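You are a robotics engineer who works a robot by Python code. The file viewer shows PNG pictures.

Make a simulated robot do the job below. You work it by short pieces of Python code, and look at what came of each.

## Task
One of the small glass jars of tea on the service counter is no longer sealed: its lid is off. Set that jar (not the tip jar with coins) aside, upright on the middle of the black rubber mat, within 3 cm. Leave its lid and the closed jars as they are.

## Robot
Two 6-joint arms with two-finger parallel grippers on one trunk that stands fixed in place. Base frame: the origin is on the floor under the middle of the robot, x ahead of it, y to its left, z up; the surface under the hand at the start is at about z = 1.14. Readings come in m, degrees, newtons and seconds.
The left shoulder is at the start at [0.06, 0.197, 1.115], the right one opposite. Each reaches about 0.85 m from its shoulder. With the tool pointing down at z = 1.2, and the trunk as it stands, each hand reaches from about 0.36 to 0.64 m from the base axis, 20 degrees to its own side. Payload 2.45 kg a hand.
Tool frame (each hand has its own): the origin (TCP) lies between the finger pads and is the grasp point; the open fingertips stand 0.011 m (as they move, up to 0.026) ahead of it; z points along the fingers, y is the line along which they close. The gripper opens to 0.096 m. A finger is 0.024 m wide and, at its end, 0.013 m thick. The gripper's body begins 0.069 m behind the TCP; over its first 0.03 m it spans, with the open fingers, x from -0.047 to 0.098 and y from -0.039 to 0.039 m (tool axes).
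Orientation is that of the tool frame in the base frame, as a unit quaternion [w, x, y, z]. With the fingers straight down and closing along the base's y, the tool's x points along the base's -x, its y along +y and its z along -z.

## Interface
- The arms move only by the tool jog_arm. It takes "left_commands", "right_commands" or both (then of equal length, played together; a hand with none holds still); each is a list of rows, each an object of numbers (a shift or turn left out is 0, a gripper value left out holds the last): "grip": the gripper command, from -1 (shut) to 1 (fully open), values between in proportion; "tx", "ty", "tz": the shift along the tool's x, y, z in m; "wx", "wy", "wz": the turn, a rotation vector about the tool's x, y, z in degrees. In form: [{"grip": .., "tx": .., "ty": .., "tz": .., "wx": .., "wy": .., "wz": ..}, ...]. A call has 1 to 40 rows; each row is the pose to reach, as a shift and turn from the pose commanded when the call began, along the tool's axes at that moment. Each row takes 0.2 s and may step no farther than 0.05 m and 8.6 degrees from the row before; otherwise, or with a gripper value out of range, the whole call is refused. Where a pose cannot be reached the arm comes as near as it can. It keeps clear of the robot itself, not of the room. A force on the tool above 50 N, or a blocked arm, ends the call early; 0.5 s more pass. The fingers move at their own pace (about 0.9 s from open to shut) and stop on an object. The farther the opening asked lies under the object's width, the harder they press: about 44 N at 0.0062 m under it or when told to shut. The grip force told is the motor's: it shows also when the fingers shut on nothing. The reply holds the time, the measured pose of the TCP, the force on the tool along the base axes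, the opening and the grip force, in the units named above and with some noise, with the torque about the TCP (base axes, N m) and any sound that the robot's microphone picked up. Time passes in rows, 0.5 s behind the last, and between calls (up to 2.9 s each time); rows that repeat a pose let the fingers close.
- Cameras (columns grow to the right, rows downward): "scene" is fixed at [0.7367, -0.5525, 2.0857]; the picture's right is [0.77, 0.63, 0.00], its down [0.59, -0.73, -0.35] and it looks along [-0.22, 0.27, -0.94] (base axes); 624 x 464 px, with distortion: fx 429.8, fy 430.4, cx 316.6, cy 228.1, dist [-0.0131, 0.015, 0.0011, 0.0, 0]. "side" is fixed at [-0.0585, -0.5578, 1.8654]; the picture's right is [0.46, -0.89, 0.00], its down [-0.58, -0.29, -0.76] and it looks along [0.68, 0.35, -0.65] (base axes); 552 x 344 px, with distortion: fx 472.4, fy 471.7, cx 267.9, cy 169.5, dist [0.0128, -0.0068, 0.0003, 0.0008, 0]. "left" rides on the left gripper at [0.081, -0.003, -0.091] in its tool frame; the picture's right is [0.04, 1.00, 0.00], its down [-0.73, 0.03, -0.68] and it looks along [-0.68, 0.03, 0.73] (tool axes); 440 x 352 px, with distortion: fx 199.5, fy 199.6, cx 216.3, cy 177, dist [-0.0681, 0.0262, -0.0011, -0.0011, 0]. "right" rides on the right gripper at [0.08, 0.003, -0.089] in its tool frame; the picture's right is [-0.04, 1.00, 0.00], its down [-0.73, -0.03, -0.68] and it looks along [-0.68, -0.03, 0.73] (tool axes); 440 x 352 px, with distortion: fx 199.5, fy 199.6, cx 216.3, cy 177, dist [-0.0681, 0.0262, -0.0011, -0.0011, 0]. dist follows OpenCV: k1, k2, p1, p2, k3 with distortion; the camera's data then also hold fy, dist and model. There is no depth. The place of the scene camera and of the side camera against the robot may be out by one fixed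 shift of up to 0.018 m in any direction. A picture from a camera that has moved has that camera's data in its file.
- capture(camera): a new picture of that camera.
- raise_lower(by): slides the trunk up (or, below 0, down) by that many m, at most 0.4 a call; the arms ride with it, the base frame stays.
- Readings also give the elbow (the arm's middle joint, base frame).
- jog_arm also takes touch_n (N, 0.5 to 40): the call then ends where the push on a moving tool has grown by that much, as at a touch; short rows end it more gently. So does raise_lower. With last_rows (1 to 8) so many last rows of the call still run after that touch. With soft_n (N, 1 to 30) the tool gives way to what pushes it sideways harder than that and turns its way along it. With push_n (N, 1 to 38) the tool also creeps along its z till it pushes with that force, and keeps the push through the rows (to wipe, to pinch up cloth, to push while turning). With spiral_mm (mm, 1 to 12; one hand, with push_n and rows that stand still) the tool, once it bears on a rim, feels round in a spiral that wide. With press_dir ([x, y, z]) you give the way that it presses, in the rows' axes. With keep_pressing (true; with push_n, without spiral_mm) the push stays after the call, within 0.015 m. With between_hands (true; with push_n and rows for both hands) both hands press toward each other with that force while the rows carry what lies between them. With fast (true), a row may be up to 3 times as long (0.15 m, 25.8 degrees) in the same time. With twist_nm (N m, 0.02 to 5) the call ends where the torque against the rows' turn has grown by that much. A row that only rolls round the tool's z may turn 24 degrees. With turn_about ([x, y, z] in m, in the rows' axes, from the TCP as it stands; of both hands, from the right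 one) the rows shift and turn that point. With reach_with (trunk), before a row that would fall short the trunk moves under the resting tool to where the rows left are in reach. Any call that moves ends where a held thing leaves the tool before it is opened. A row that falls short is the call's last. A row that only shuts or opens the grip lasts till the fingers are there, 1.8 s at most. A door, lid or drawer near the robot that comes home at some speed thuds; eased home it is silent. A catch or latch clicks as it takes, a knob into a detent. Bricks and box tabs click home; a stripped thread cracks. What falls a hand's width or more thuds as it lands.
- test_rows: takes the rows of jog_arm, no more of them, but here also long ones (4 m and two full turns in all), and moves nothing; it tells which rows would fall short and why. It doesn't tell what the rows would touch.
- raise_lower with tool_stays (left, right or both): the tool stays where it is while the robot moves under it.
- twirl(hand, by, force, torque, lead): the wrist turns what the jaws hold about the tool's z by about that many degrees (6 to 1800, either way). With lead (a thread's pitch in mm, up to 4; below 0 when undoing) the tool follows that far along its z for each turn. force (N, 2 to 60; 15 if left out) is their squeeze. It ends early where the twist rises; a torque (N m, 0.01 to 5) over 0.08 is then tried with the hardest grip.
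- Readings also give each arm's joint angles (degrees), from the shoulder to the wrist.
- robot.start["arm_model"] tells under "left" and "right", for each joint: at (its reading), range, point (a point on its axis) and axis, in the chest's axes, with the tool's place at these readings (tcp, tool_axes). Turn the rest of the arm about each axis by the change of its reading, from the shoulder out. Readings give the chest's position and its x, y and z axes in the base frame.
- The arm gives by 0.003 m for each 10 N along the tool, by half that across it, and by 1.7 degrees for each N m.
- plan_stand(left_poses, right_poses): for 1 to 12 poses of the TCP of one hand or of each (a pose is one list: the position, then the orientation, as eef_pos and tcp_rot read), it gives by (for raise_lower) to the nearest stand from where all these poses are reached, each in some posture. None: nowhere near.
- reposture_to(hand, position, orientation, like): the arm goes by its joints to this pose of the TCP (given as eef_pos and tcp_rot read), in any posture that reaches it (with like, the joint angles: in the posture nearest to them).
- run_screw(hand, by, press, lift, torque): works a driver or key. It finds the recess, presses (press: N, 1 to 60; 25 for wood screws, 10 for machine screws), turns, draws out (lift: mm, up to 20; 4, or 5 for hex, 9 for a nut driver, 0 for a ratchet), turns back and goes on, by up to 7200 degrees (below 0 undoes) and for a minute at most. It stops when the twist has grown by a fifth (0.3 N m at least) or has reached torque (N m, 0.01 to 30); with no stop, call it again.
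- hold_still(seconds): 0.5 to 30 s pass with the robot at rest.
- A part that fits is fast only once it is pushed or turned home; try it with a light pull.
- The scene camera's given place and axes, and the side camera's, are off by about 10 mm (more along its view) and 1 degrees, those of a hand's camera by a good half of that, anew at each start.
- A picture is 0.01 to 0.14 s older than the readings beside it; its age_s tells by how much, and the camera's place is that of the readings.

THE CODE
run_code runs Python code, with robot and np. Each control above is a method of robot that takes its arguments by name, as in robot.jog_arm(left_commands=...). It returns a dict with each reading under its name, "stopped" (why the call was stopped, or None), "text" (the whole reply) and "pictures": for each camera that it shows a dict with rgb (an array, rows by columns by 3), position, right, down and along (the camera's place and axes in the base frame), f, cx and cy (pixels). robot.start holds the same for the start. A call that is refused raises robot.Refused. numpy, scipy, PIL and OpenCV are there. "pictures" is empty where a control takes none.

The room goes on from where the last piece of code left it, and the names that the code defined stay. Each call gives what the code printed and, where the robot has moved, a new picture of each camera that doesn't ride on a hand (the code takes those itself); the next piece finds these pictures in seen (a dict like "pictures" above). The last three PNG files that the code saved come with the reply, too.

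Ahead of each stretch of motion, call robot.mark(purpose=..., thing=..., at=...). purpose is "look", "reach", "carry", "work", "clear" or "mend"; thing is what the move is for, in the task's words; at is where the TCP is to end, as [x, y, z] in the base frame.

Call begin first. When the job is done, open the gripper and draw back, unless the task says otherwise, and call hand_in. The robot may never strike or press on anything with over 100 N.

Request:
begin()

```text
The code runs in /workdir/runs/start0.
t: 0.0
left_eef_pos: [0.3028, -0.0179, 1.3602]
left_tcp_rot: [-0.001, 0.0, 1.0, 0.001]
left_ft_force: [-1.0, 0.3, 0.5]
left_wrist_torque: [0.01, 0.02, -0.02]
left_gripper_width: 0.0961
left_grasp_force: 0.1
left_joint angles: [-56.2, 21.9, 0.0, 61.3, -12.0, 113.2, 53.1]
left_elbow: [0.1507, 0.1761, 1.4398]
right_eef_pos: [0.5091, -0.0835, 1.2074]
right_tcp_rot: [0.001, 0.001, 1.0, 0.0]
right_ft_force: [-0.3, -0.1, 1.0]
right_wrist_torque: [-0.01, -0.01, 0.02]
right_gripper_width: 0.0961
right_grasp_force: 0.1
right_joint angles: [-25.6, 32.7, 0.0, 65.5, -17.9, 90.6, 26.8]
right_elbow: [0.2496, -0.202, 1.3925]
trunk travel left (down, up): [-0.59, 0.0]
chest position: [0.001, -0.0002, 1.114]
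chest axes: [[1.0, 0.0, -0.0005], [0.0, 1.0, 0.0], [0.0005, 0.0, 1.0]]
at 0 s; pictures: scene, side
```

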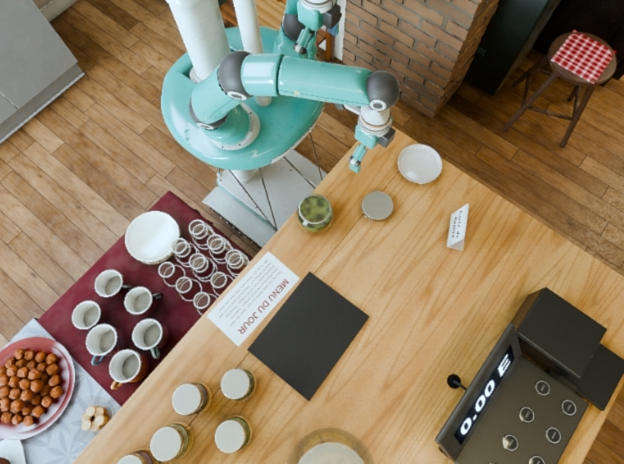

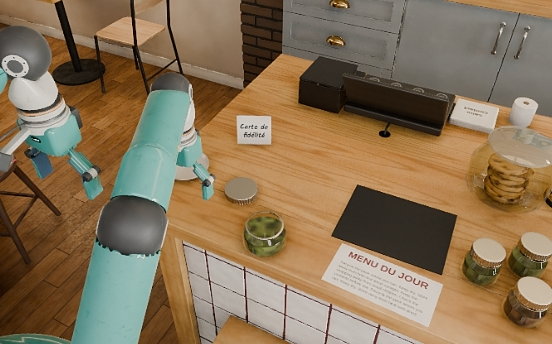

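```python
from PIL import Image
import cv2
print(robot.start.keys())
P={}
for c in ['scene','side','left','right']:
    r=robot.capture(camera=c)
    P[c]=r['pictures'][c]
    print(c,{k:v for k,v in P[c].items() if k!='rgb'})
def save(img,name,s=2,box=None):
    im=Image.fromarray(np.asarray(img).astype(np.uint8))
    if box: im=im.crop(box)
    im=im.resize((int(im.width*s),int(im.height*s)),Image.LANCZOS); im.save(name)
save(P['scene']['rgb'],'scene.png',2)
save(P['side']['rgb'],'side.png',2.5)
save(P['right']['rgb'],'right.png',2.5)
print(robot.start['arm_model'])
```

```text
dict_keys(['stopped', 'text', 't', 'left_eef_pos', 'left_tcp_rot', 'left_ft_force', 'left_wrist_torque', 'left_gripper_width', 'left_grasp_force', 'left_joint angles', 'left_elbow', 'right_eef_pos', 'right_tcp_rot', 'right_ft_force', 'right_wrist_torque', 'right_gripper_width', 'right_grasp_force', 'right_joint angles', 'right_elbow', 'trunk travel left (down, up)', 'chest position', 'chest axes', 'pictures', 'arm_model'])
scene {'position': array([ 0.7367, -0.5525,  2.0857]), 'right': array([0.7739, 0.6333, 0.    ]), 'down': array([ 0.5936, -0.7253, -0.3486]), 'along': array([-0.2208,  0.2697, -0.9373]), 'f': 429.8, 'cx': 316.6, 'cy': 228.1, 'fy': 430.4, 'dist': array([-0.0131,  0.015 ,  0.0011,  0.    ,  0.    ]), 'model': 'radial', 'age_s': 0.097}
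side {'position': array([-0.0585, -0.5578,  1.8654]), 'right': array([ 0.4557, -0.8901,  0.    ]), 'down': array([-0.5756, -0.2947, -0.7628]), 'along': array([ 0.679 ,  0.3476, -0.6466]), 'f': 472.4, 'cx': 267.9, 'cy': 169.5, 'fy': 471.7, 'dist': array([ 0.0128, -0.0068,  0.0003,  0.0008,  0.    ]), 'model': 'radial', 'age_s': 0.057}
left {'position': array([ 0.2234, -0.0206,  1.4506]), 'right': array([-0.0402,  0.9992, -0.0018]), 'down': array([0.7348, 0.0308, 0.6776]), 'along': array([ 0.6771,  0.026 , -0.7355]), 'f': 199.5, 'cx': 216.3, 'cy': 177.0, 'fy': 199.6, 'dist': array([-0.0681,  0.0262, -0.0011, -0.0011,  0.    ]), 'model': 'radial', 'age_s': 0.026}
right {'position': array([ 0.4295, -0.0786,  1.2958]), 'right': array([0.0426, 0.9991, 0.0025]), 'down': array([ 0.7333, -0.033 ,  0.6792]), 'along': array([ 0.6787, -0.0271, -0.734 ]), 'f': 199.5, 'cx': 216.3, 'cy': 177.0, 'fy': 199.6, 'dist': array([-0.0681,  0.0262, -0.0011, -0.0011,  0.    ]), 'model': 'radial', 'age_s': 0.038}
{'left': {'at': [-56.21, 21.87, 0.0, 61.32, -11.97, 113.23, 53.07], 'range': [[-129.0, 129.0], [-84.0, 118.0], [0.0, 0.0], [2.0, 147.0], [-164.0, 164.0], [-115.0, 115.0], [-172.0, 172.0]], 'point': [[0.0595, 0.143, -0.147], [0.0594, 0.1972, 0.0015], [0.0802, 0.2, 0.0997], [0.1469, 0.1762, 0.3259], [0.195, 0.1245, 0.3939], [0.302, -0.0179, 0.4704], [0.3021, -0.0179, 0.4004]], 'axis': [[-0.0005, 0.3429, 0.9394], [0.8312, 0.5225, -0.1903], [0.0, 0.0, 0.0], [0.8312, 0.5225, -0.1903], [-0.5521, 0.7345, -0.3947], [0.7993, 0.601, 0.0003], [-0.0004, 0.0001, 1.0]], 'slides': [False, False, False, False, False, False, False], 'tcp': [0.3021, -0.018, 0.2488], 'tool_axes': [[-1.0, -0.0001, -0.0004], [-0.0001, 1.0, -0.0001], [0.0004, -0.0001, -1.0]]}, 'right': {'at': [-25.65, 32.65, 0.0, 65.55, -17.95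, 90.61, 26.85], 'range': [[-129.0, 129.0], [-84.0, 118.0], [0.0, 0.0], [2.0, 147.0], [-164.0, 164.0], [-115.0, 115.0], [-172.0, 172.0]], 'point': [[0.0595, -0.143, -0.147], [0.0594, -0.1972, 0.0015], [0.1082, -0.2041, 0.089], [0.2491, -0.2017, 0.2797], [0.335, -0.1705, 0.3147], [0.5081, -0.0829, 0.3173], [0.5082, -0.0828, 0.2473]], 'axis': [[0.0005, 0.3429, -0.9394], [-0.433, 0.8468, 0.3089], [0.0, 0.0, 0.0], [-0.433, 0.8468, 0.3089], [0.8923, 0.4514, 0.0134], [-0.4514, 0.8923, 0.0008], [0.0021, 0.002, -1.0]], 'slides': [False, False, False, False, False, False, False], 'tcp': [0.5085, -0.0825, 0.0956], 'tool_axes': [[-1.0, 0.0002, -0.0021], [0.0002, 1.0, 0.002], [0.0021, 0.002, -1.0]]}}
at 0 s; pictures: scene.png, side.png, right.png
```

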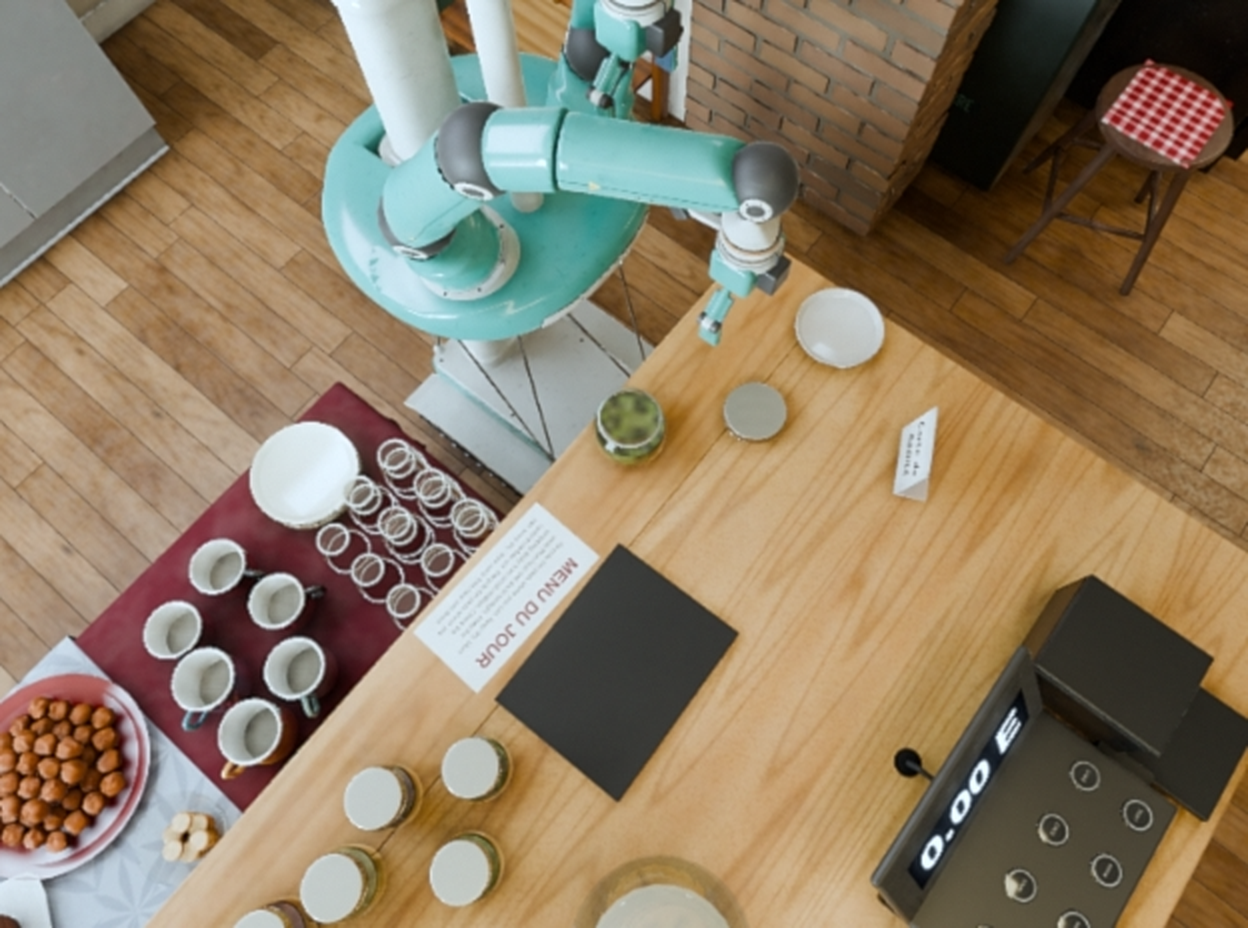

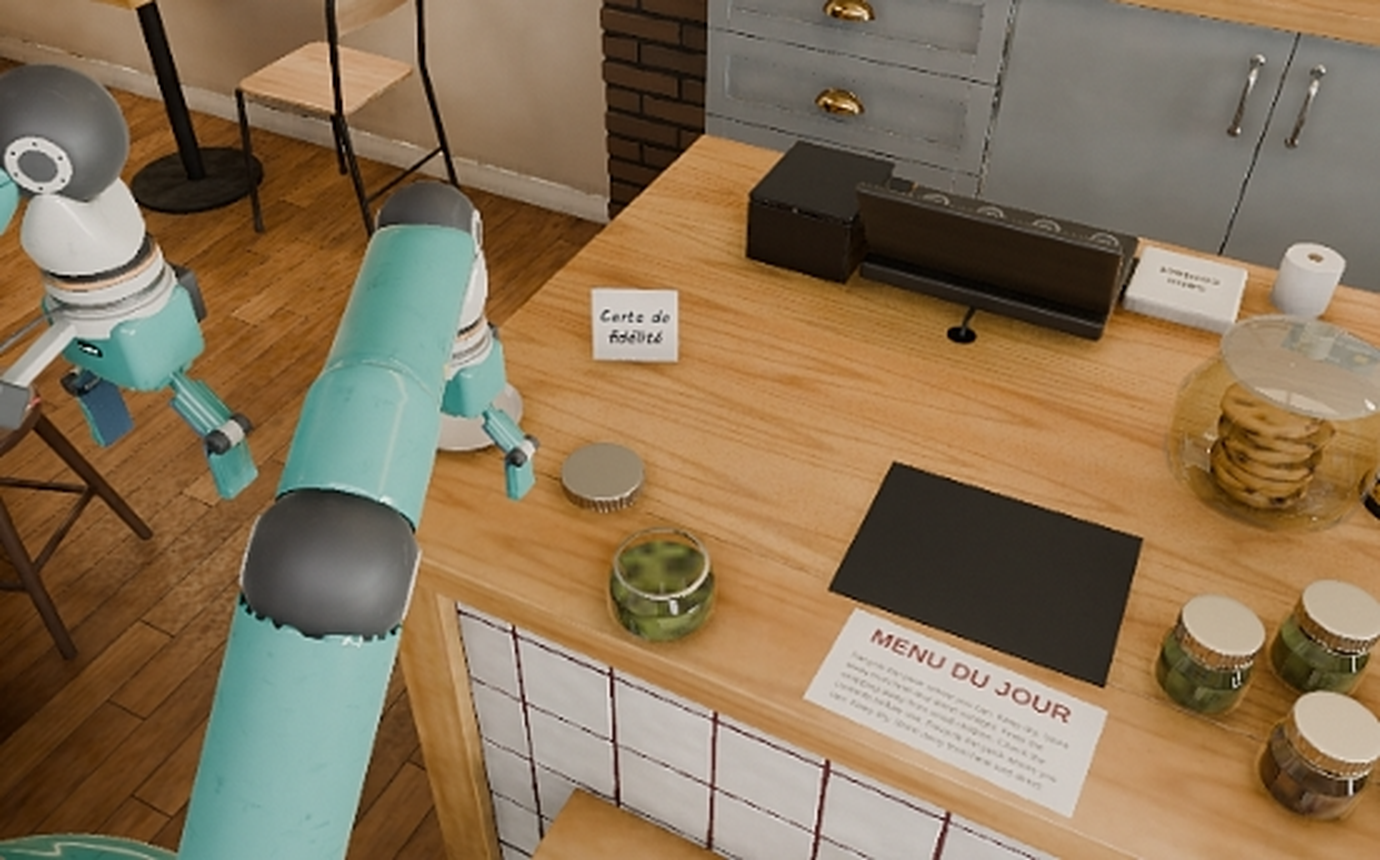

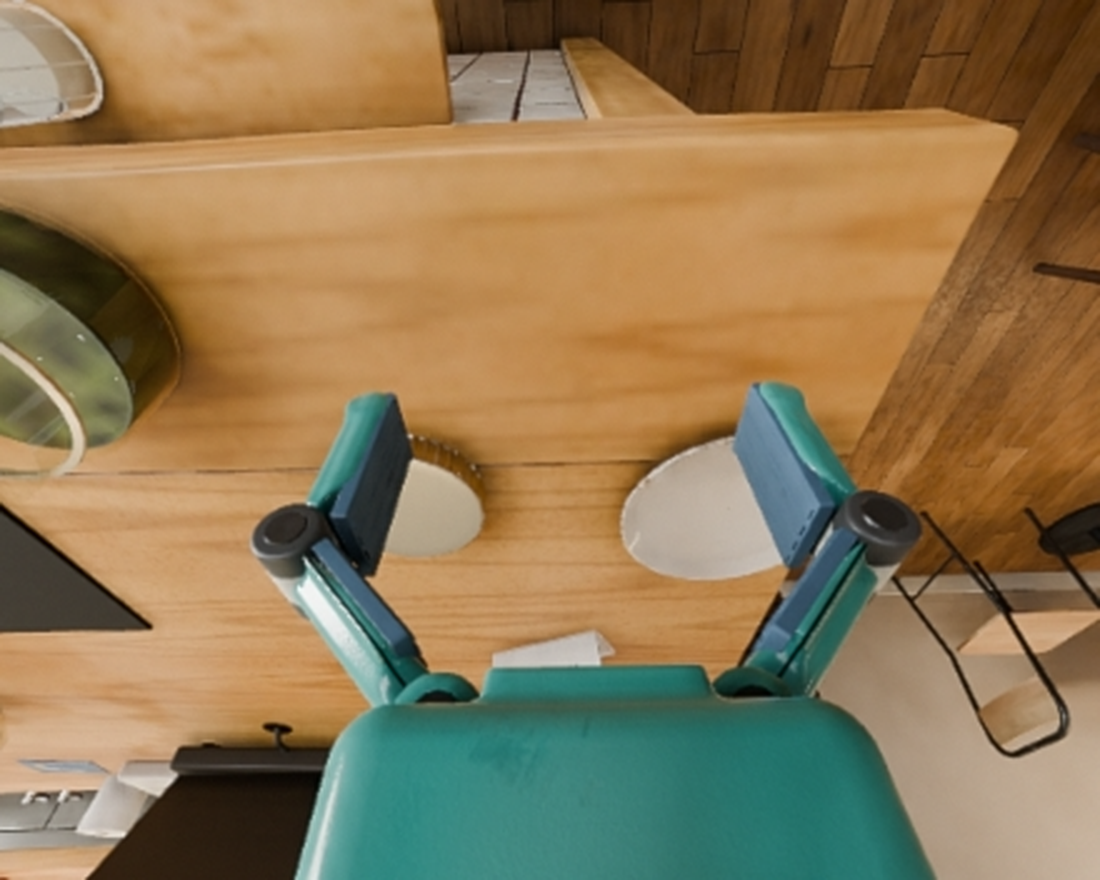

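```python
save(P['scene']['rgb'],'a.png',10,(280,175,410,250))
save(P['side']['rgb'],'b.png',10,(210,165,310,270))
save(P['left']['rgb'],'c.png',2.5)
```

```text
at 0 s; pictures: a.png, b.png, c.png
```

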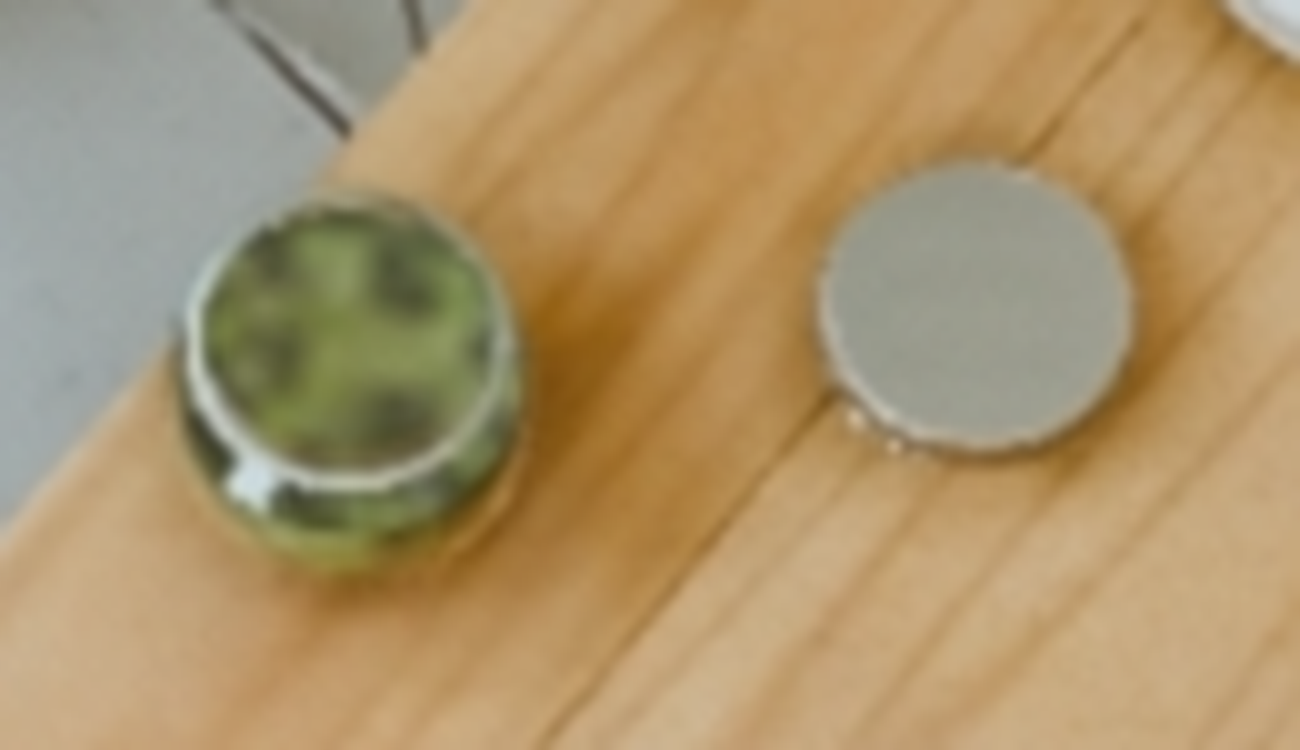

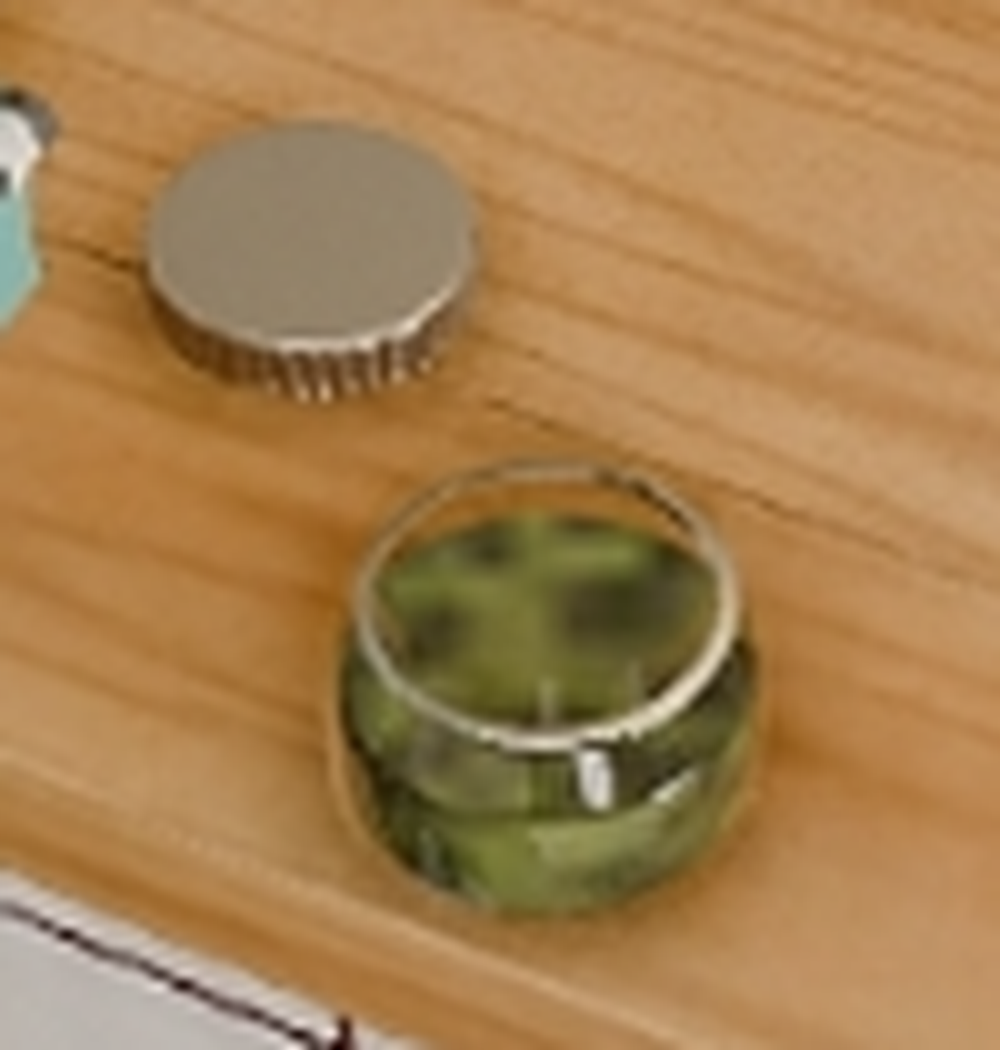

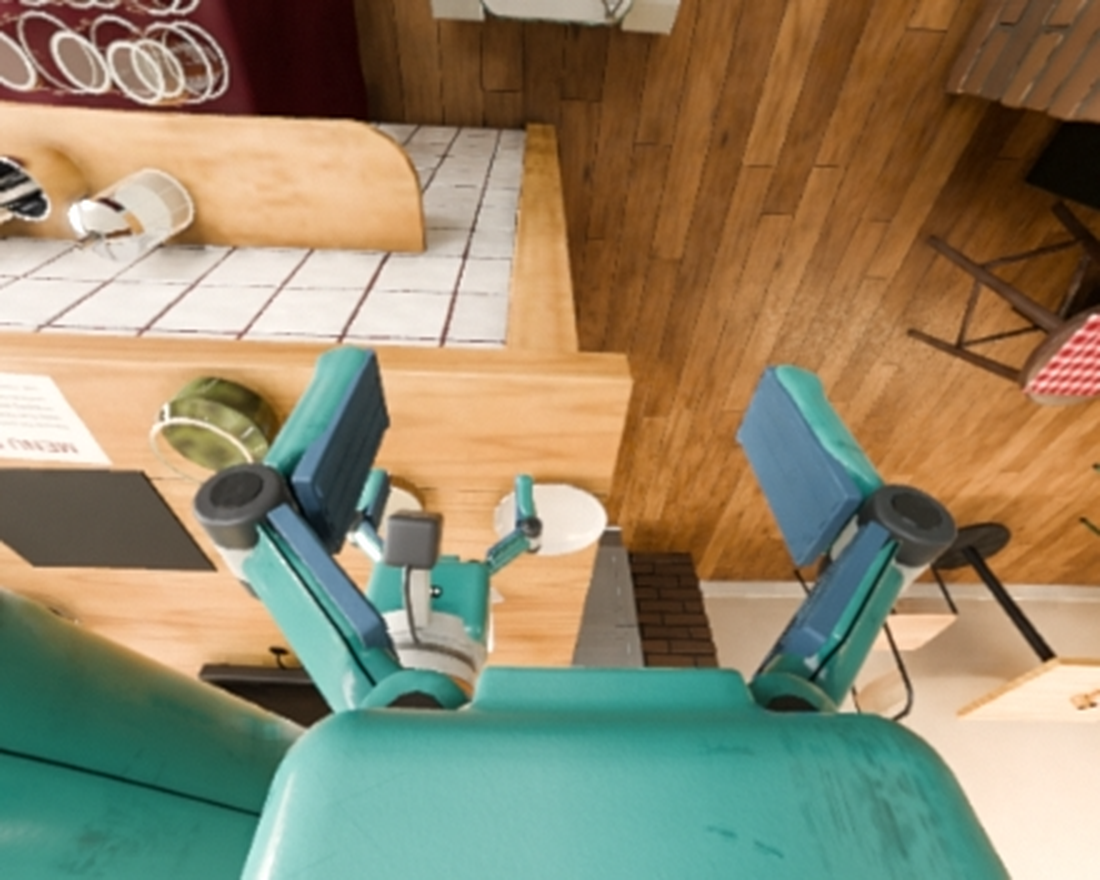

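```python
def K(c): return np.array([[c['f'],0,c['cx']],[0,c['fy'],c['cy']],[0,0,1.]])
def Rm(c): return np.stack([c['right'],c['down'],c['along']],1)
def ray(c,uv):
    n=cv2.undistortPointsIter(np.array([[uv]],float),K(c),np.array(c['dist'],float),None,None,(cv2.TERM_CRITERIA_COUNT|cv2.TERM_CRITERIA_EPS,100,1e-9))[0,0]
    d=Rm(c)@np.array([n[0],n[1],1]); return np.array(c['position']),d/np.linalg.norm(d)
def onz(c,uv,z):
    o,d=ray(c,uv); return o+d*(z-o[2])/d[2]
def proj(c,X):
    X=np.atleast_2d(X); Xc=(X-c['position'])@Rm(c)
    return cv2.projectPoints(Xc.astype(float),np.zeros(3),np.zeros(3),K(c),np.array(c['dist'],float))[0][:,0]
def tri(obs):
    A=np.zeros((3,3));b=np.zeros(3);rs=[]
    for c,uv in obs:
        o,d=ray(c,uv);M=np.eye(3)-np.outer(d,d);A+=M;b+=M@o;rs.append((o,M))
    X=np.linalg.solve(A,b); return X.round(4),[round(np.linalg.norm(M@(X-o)),4) for o,M in rs]
S,D,L,R=P['scene'],P['side'],P['left'],P['right']
mS=[(309.5,271.5),(369,316.5),(309,400),(247.5,349.5)]
mD=[(331.8,236),(357.3,184.4),(457,215.5),(442,274.6)]
for a,b in zip(mS,mD): print(tri([(S,a),(D,b)]), onz(S,a,1.14).round(4), onz(D,b,1.14).round(4))
print('rim',tri([(S,(314.5,208.4)),(D,(264.4,224.9))]))
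print('lid',tri([(S,(377.2,204.7)),(D,(240.8,188))]))
print('L', tri([(S,mS[1]),(D,mD[1]),(L,(217/2.5,570/2.5)),(R,(152/2.5,628/2.5))]))
print(onz(L,(217/2.5,570/2.5),1.14),onz(R,(152/2.5,628/2.5),1.14),onz(L,(142/2.5,471/2.5),1.14))
save(L['rgb'],'c.png',10,(0,130,130,240))
save(R['rgb'],'b.png',5,(0,60,220,270))
```

```text
(array([ 0.5695, -0.377 ,  1.1479]), [np.float64(0.0039), np.float64(0.0039)]) [ 0.5677 -0.3715  1.14  ] [ 0.5759 -0.3791  1.14  ]
(array([ 0.7327, -0.3739,  1.1556]), [np.float64(0.0038), np.float64(0.0038)]) [ 0.7325 -0.3669  1.14  ] [ 0.7495 -0.3739  1.14  ]
(array([ 0.7389, -0.5867,  1.1513]), [np.float64(0.007), np.float64(0.007)]) [ 0.7391 -0.58    1.14  ] [ 0.7516 -0.5943  1.14  ]
(array([ 0.5751, -0.5916,  1.1457]), [np.float64(0.0057), np.float64(0.0057)]) [ 0.5743 -0.5861  1.14  ] [ 0.5802 -0.5977  1.14  ]
rim (array([ 0.4942, -0.2653,  1.1967]), [np.float64(0.002), np.float64(0.002)])
lid (array([ 0.593 , -0.1558,  1.1667]), [np.float64(0.0019), np.float64(0.0019)])
L (array([ 0.7369, -0.3709,  1.1399]), [np.float64(0.0059), np.float64(0.0096), np.float64(0.01), np.float64(0.0093)])
[ 0.72473387 -0.37372011  1.14      ] [ 0.73500299 -0.35761313  1.14      ] [ 0.56122052 -0.37766915  1.14      ]
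at 0 s; pictures: c.png, b.png
```

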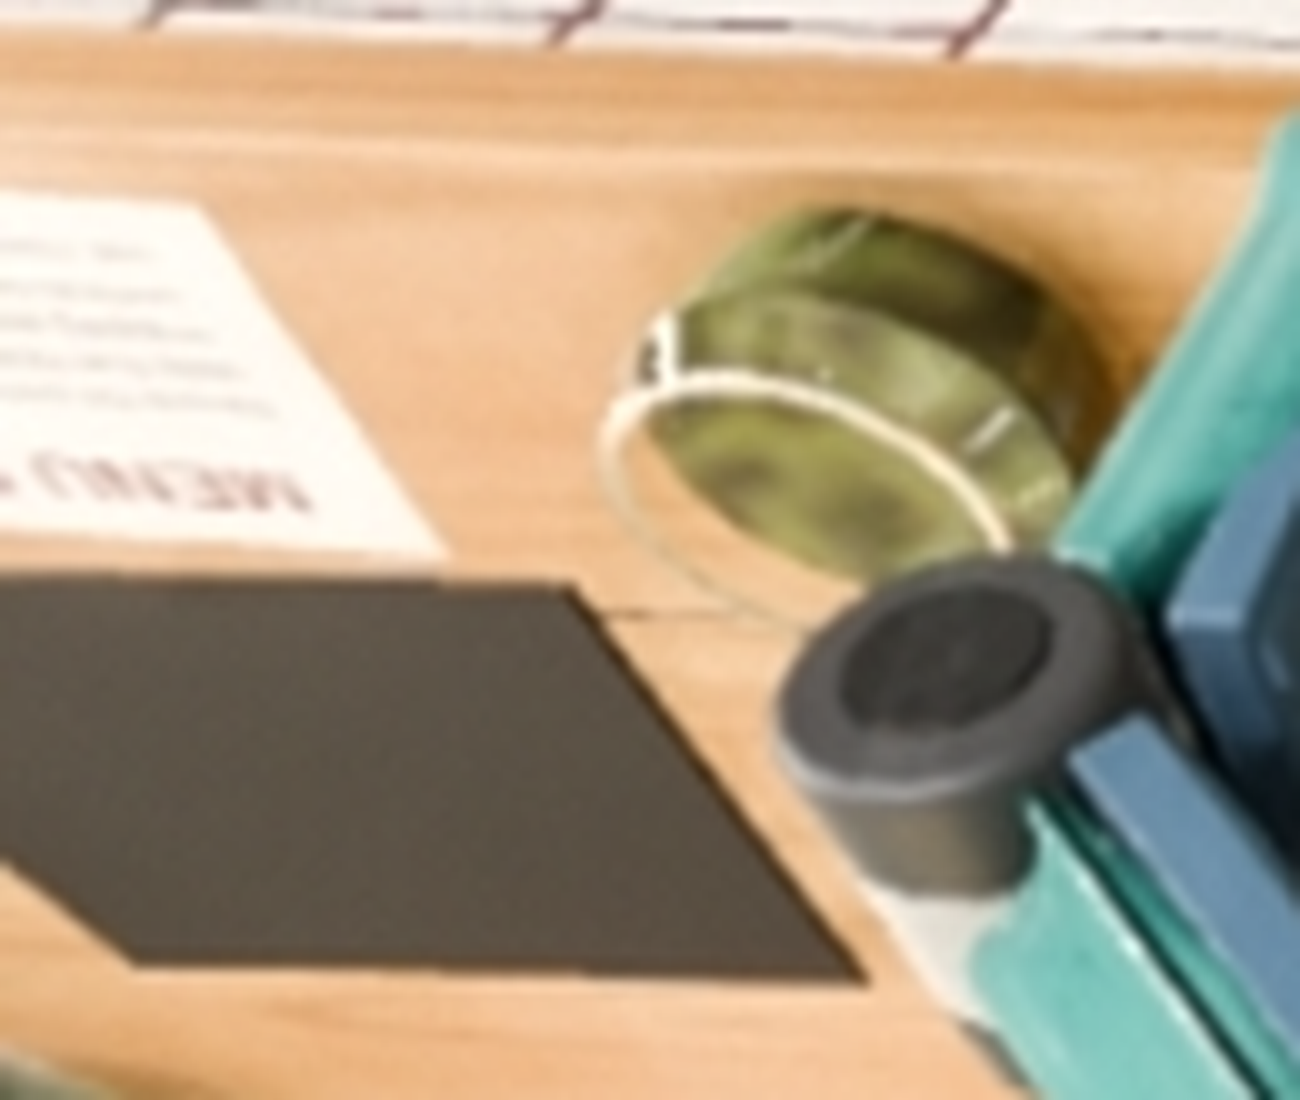

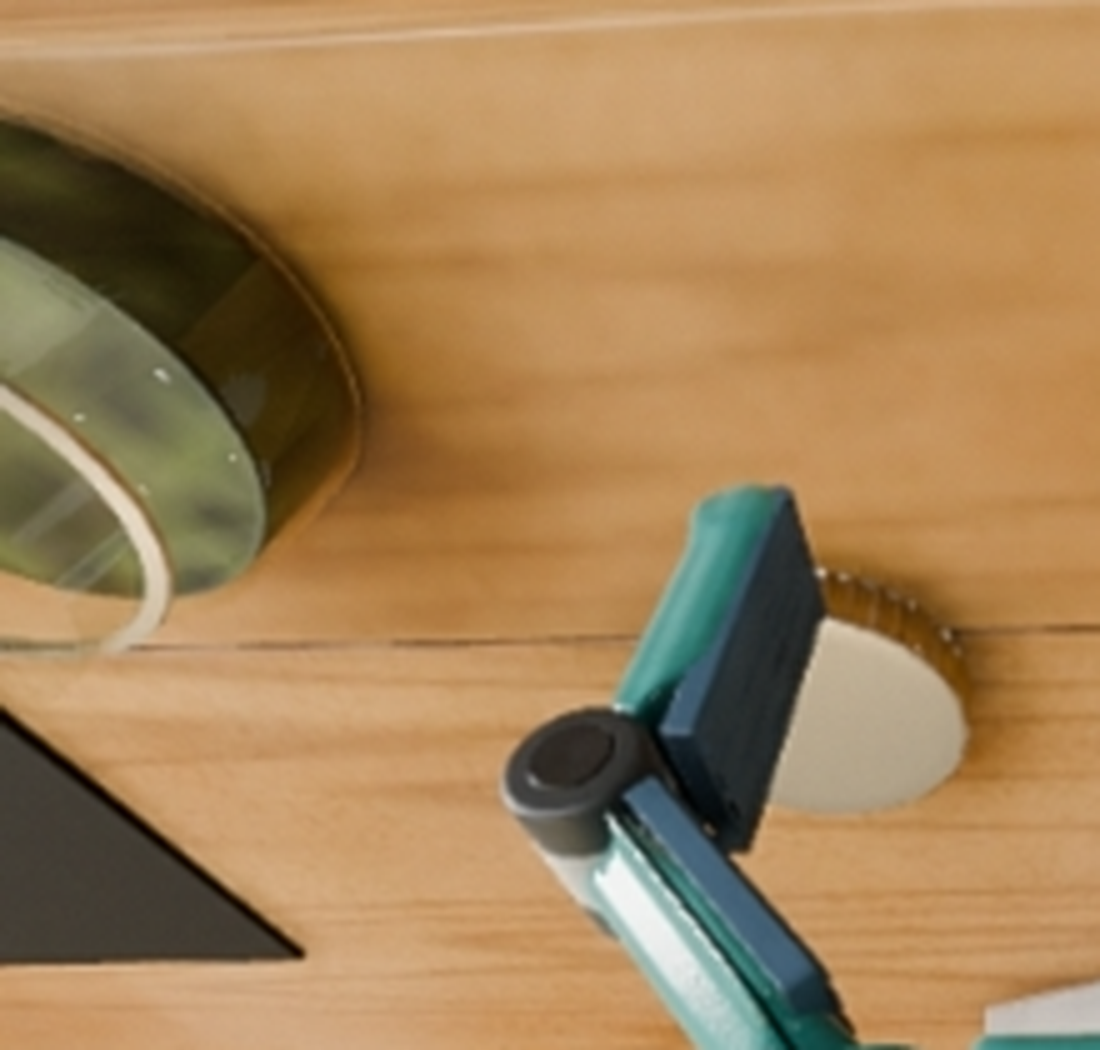

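```python
from scipy.spatial.transform import Rotation as Ro, Slerp
def q2R(q): return Ro.from_quat([q[1],q[2],q[3],q[0]]).as_matrix()
def R2q(M): q=Ro.from_matrix(M).as_quat(); return [float(q[3]),float(q[0]),float(q[1]),float(q[2])]
R0=np.diag([-1.,1,-1])
def ori(tilt,az): return Ro.from_euler('z',az,degrees=True).as_matrix()@Ro.from_euler('y',-tilt,degrees=True).as_matrix()@R0
def row(p0,Ra,p,Rb,grip=None):
    t=Ra.T@(np.array(p)-p0); w=Ro.from_matrix(Ra.T@Rb).as_rotvec(degrees=True)
    d=dict(tx=float(t[0]),ty=float(t[1]),tz=float(t[2]),wx=float(w[0]),wy=float(w[1]),wz=float(w[2]))
    if grip is not None: d['grip']=float(grip)
    return d
p0=np.array(robot.start['right_eef_pos']); Ra=q2R(robot.start['right_tcp_rot'])
print(ori(35,-10).round(2))
for tilt in [20,25,30,35,40,45]:
    ps=[([0.494,-0.265,1.17]-0.09*ori(tilt,-10)[:,2],ori(tilt,-10)),([0.494,-0.265,1.17],ori(tilt,-10)),([0.494,-0.265,1.22],ori(tilt,-10)),([0.654,-0.48,1.22],ori(tilt,-25)),([0.654,-0.48,1.172],ori(tilt,-25)),([0.654,-0.48,1.172]-0.1*ori(tilt,-25)[:,2],ori(tilt,-25))]
    r=robot.test_rows(right_commands=[row(p0,Ra,p,M) for p,M in ps])
    print(tilt,r['text'])
# averaged pictures
A={}
for c in ['scene','side','left','right']:
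    ims=[robot.capture(camera=c)['pictures'][c] for i in range(6)]
    A[c]=dict(ims[0]); A[c]['rgb']=np.mean([i['rgb'] for i in ims],0)
    print(c,np.std([i['position'] for i in ims],0))
save(A['side']['rgb'],'a.png',10,(450,220,552,340))
save(A['side']['rgb'],'b.png',16,(235,203,295,263))
save(A['scene']['rgb'],'c.png',6,(110,355,270,464))
```

```text
[[-0.81  0.17  0.56]
 [ 0.14  0.98 -0.1 ]
 [-0.57  0.   -0.82]]
20 right hand would fall short: row 4, 5, 6 (row 4: the arm is stretched; short by 0.048 m and 3.0 degrees; no clear posture reaches the last pose from here; it does with the tool turned by [9.0, -28.0, 7.0] degrees about the base axes; with reach_with the robot looks for a place from which the rows are in reach)
25 right hand would fall short: row 4, 6 (row 4: the arm is stretched; short by 0.023 m and 1.0 degrees; no clear posture reaches the last pose from here; it does with the tool turned by [-6.0, -14.0, 0.0] degrees about the base axes; with reach_with the robot looks for a place from which the rows are in reach)
30 every row is in reach
35 every row is in reach
40 every row is in reach
45 every row is in reach
scene [0.00000000e+00 1.11022302e-16 4.44089210e-16]
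side [0. 0. 0.]
left [2.77555756e-17 3.46944695e-18 0.00000000e+00]
right [0. 0. 0.]
at 0 s; pictures: scene, side, a.png, b.png, c.png
```

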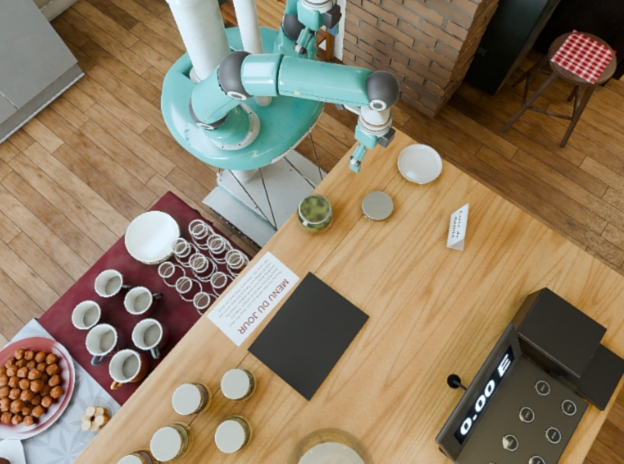

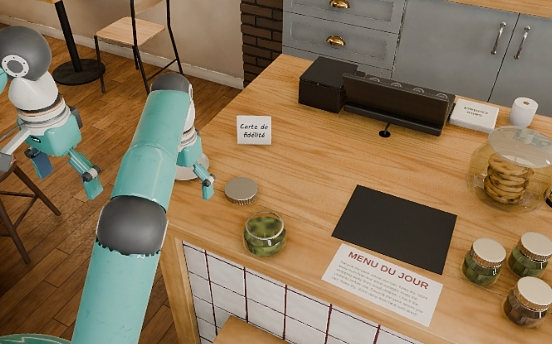

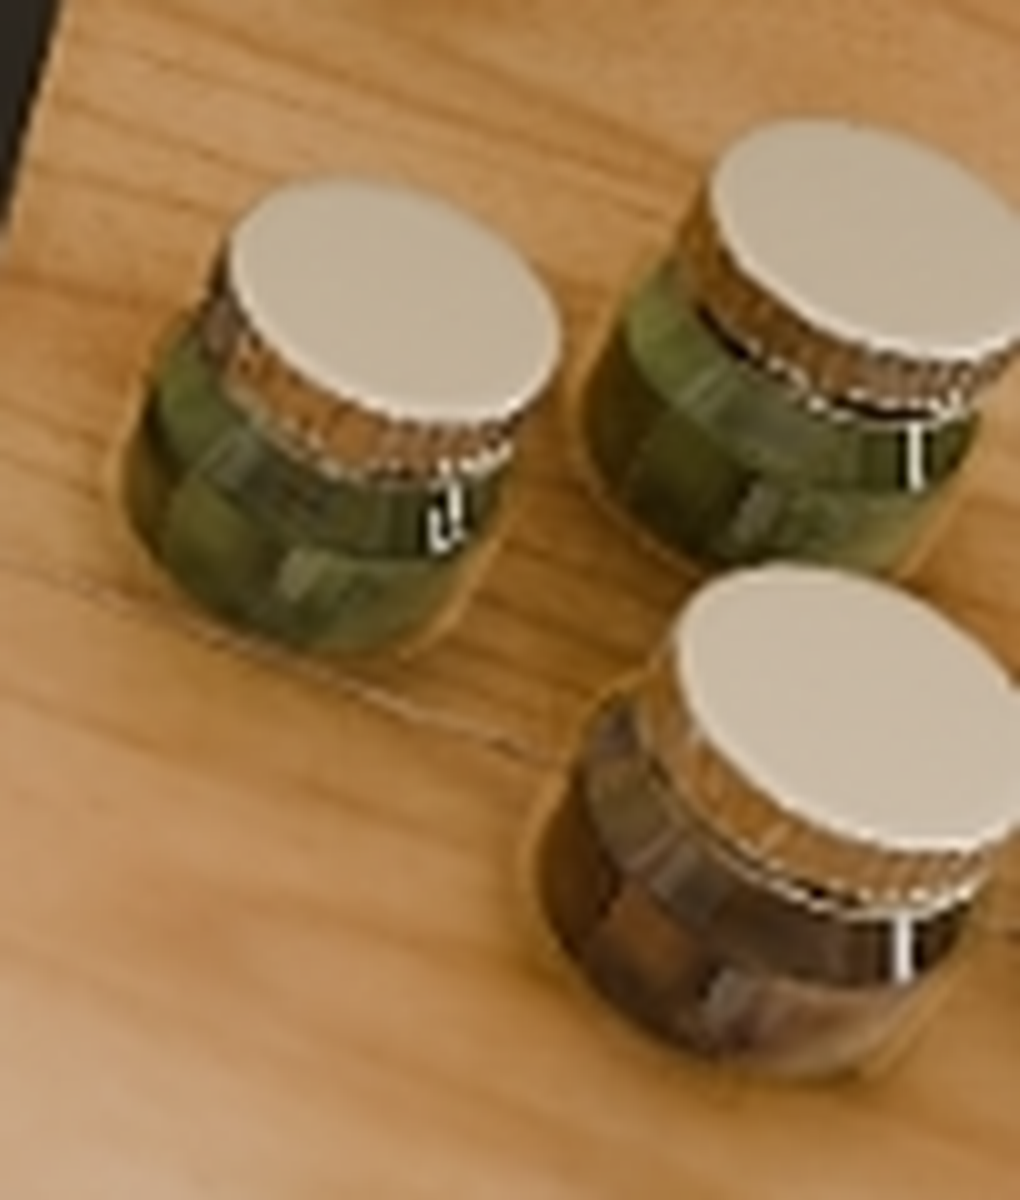

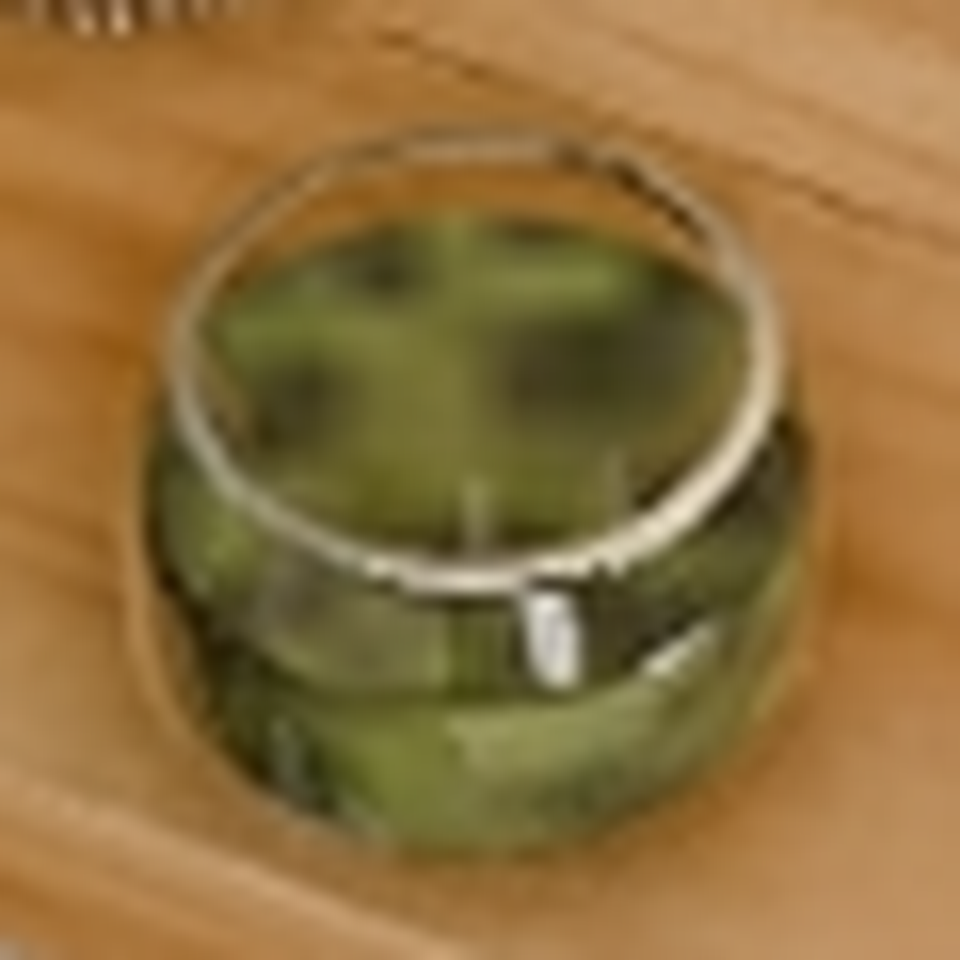

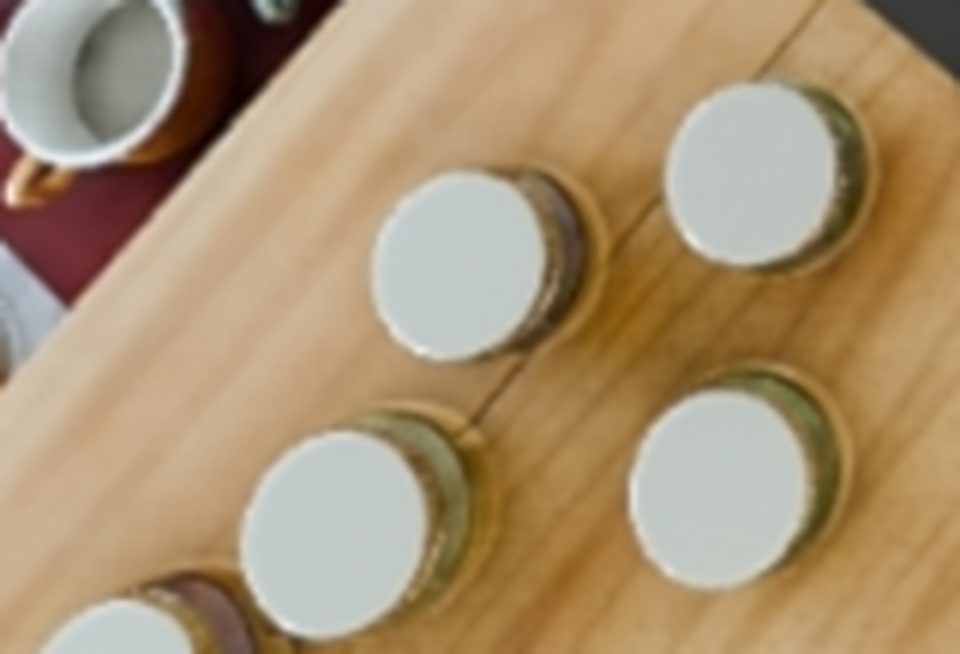

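```python
cmd={'p':p0.copy(),'R':Ra.copy()}
def bez(pts,s):
    pts=[np.array(p,float) for p in pts]
    while len(pts)>1: pts=[a*(1-s)+b*s for a,b in zip(pts[:-1],pts[1:])]
    return pts[0]
def mkrows(ctrl,Rb,n,grip=None):
    sl=Slerp([0,1],Ro.from_matrix([cmd['R'],Rb])); rows=[]
    for i in range(1,n+1):
        u=i/n; s=u*u*(3-2*u)
        rows.append(row(cmd['p'],cmd['R'],bez([cmd['p']]+list(ctrl),s),sl(s).as_matrix(),grip))
    return rows
def show(r):
    for k in ['stopped','t','right_eef_pos','right_tcp_rot','right_ft_force','right_wrist_torque','right_gripper_width','right_grasp_force','right_joint angles','chest position']: print(k,r.get(k))
def go(ctrl,Rb,n,grip=None,**kw):
    r=robot.jog_arm(right_commands=mkrows(ctrl,Rb,n,grip),**kw)
    if r['stopped'] is None: cmd['p']=np.array(ctrl[-1],float); cmd['R']=Rb.copy()
    else: cmd['p']=np.array(r['right_eef_pos']); cmd['R']=q2R(r['right_tcp_rot'])
    print(r['text']); return r
Rg=ori(35,-10); G=np.array([0.494,-0.265,1.17]); pre=G-0.095*Rg[:,2]
ctrl=[[0.485,-0.13,1.262],pre]
t=robot.test_rows(right_commands=mkrows(ctrl,Rg,10))['text']; print(t)
if 'every row' in t:
    robot.mark(purpose='reach',thing='the open jar of tea',at=pre.round(3).tolist())
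    r=go(ctrl,Rg,10)
    H1=robot.capture(camera='right')['pictures']['right']; r1=r
    save(H1['rgb'],'h1.png',3)
```

```text
every row is in reach
t: 2.5
left_eef_pos: [0.3033, -0.0197, 1.3608]
left_tcp_rot: [-0.002, 0.0, 1.0, 0.001]
left_ft_force: [-0.4, -0.1, -0.6]
left_wrist_torque: [-0.02, 0.0, -0.02]
left_gripper_width: 0.0961
left_grasp_force: 0.1
left_joint angles: [-56.2, 21.9, 0.0, 61.3, -11.9, 113.2, 53.1]
left_elbow: [0.1507, 0.1761, 1.4398]
right_eef_pos: [0.4403, -0.2551, 1.2474]
right_tcp_rot: [0.298, 0.082, 0.951, -0.025]
right_ft_force: [-0.2, -1.2, -0.1]
right_wrist_torque: [-0.02, 0.03, 0.0]
right_gripper_width: 0.0961
right_grasp_force: 0.0
right_joint angles: [-16.0, -9.3, 0.0, 111.9, -39.3, 54.1, 36.6]
right_elbow: [0.0374, -0.319, 1.4285]
right joints allow a turn about the tool's z of: [130.0, -210.0]
trunk travel left (down, up): [-0.59, 0.0]
chest position: [0.0009, -0.0002, 1.114]
chest axes: [[1.0, 0.0, -0.0005], [0.0, 1.0, 0.0], [0.0005, 0.0, 1.0]]
at 3 s; pictures: scene, side, h1.png
```

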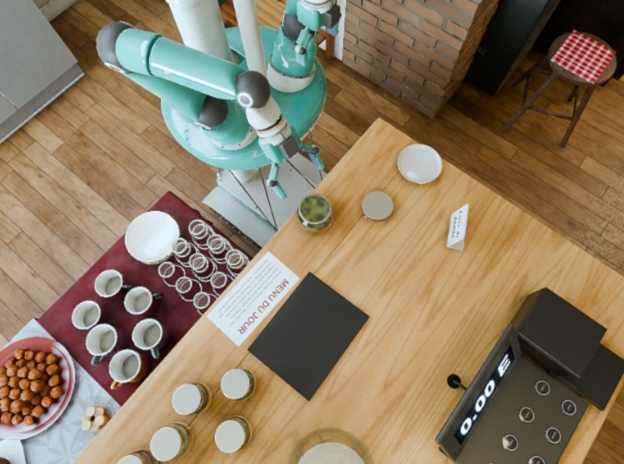

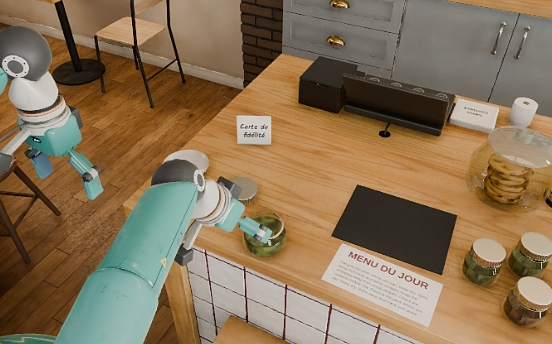

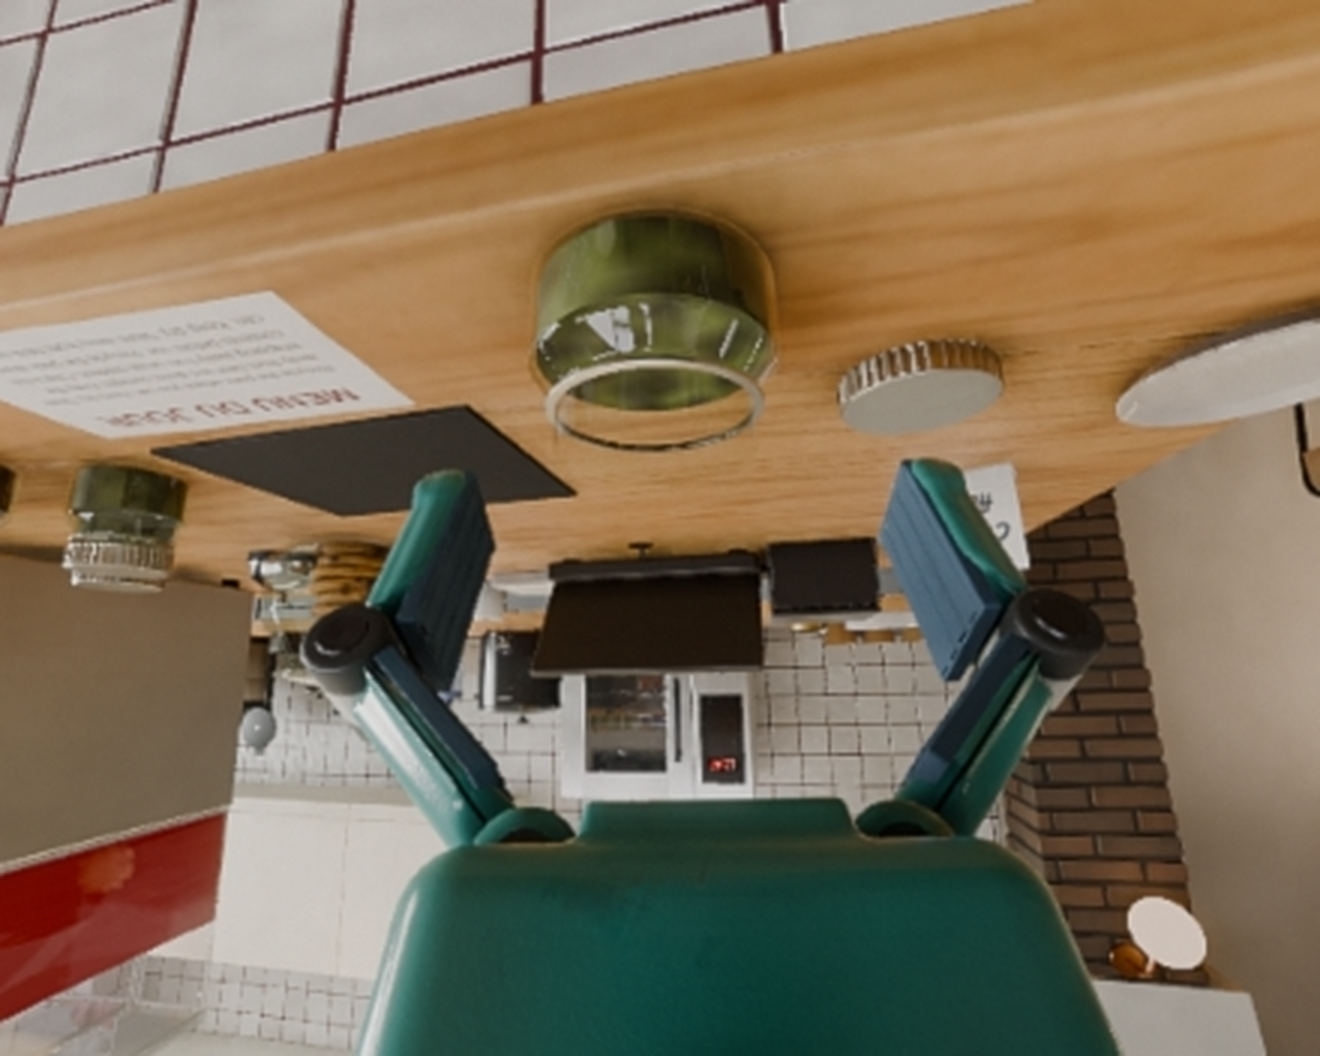

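```python
ims=[robot.capture(camera='right')['pictures']['right'] for i in range(5)]
H1=dict(ims[-1]); H1['rgb']=np.mean([i['rgb'] for i in ims],0)
print({k:v for k,v in H1.items() if k!='rgb'})
save(H1['rgb'],'a.png',10,(165,55,275,165))
save(H1['rgb'],'b.png',6,(0,85,210,205))
save(H1['rgb'],'c.png',5,(90,140,380,300))
```

```text
{'position': array([ 0.3269, -0.2321,  1.2749]), 'right': array([0.203 , 0.9789, 0.0239]), 'down': array([ 0.2081, -0.0669,  0.9758]), 'along': array([ 0.9568, -0.1932, -0.2172]), 'f': 199.5, 'cx': 216.3, 'cy': 177.0, 'fy': 199.6, 'dist': array([-0.0681,  0.0262, -0.0011, -0.0011,  0.    ]), 'model': 'radial', 'age_s': 0.046}
at 3 s; pictures: a.png, b.png, c.png
```

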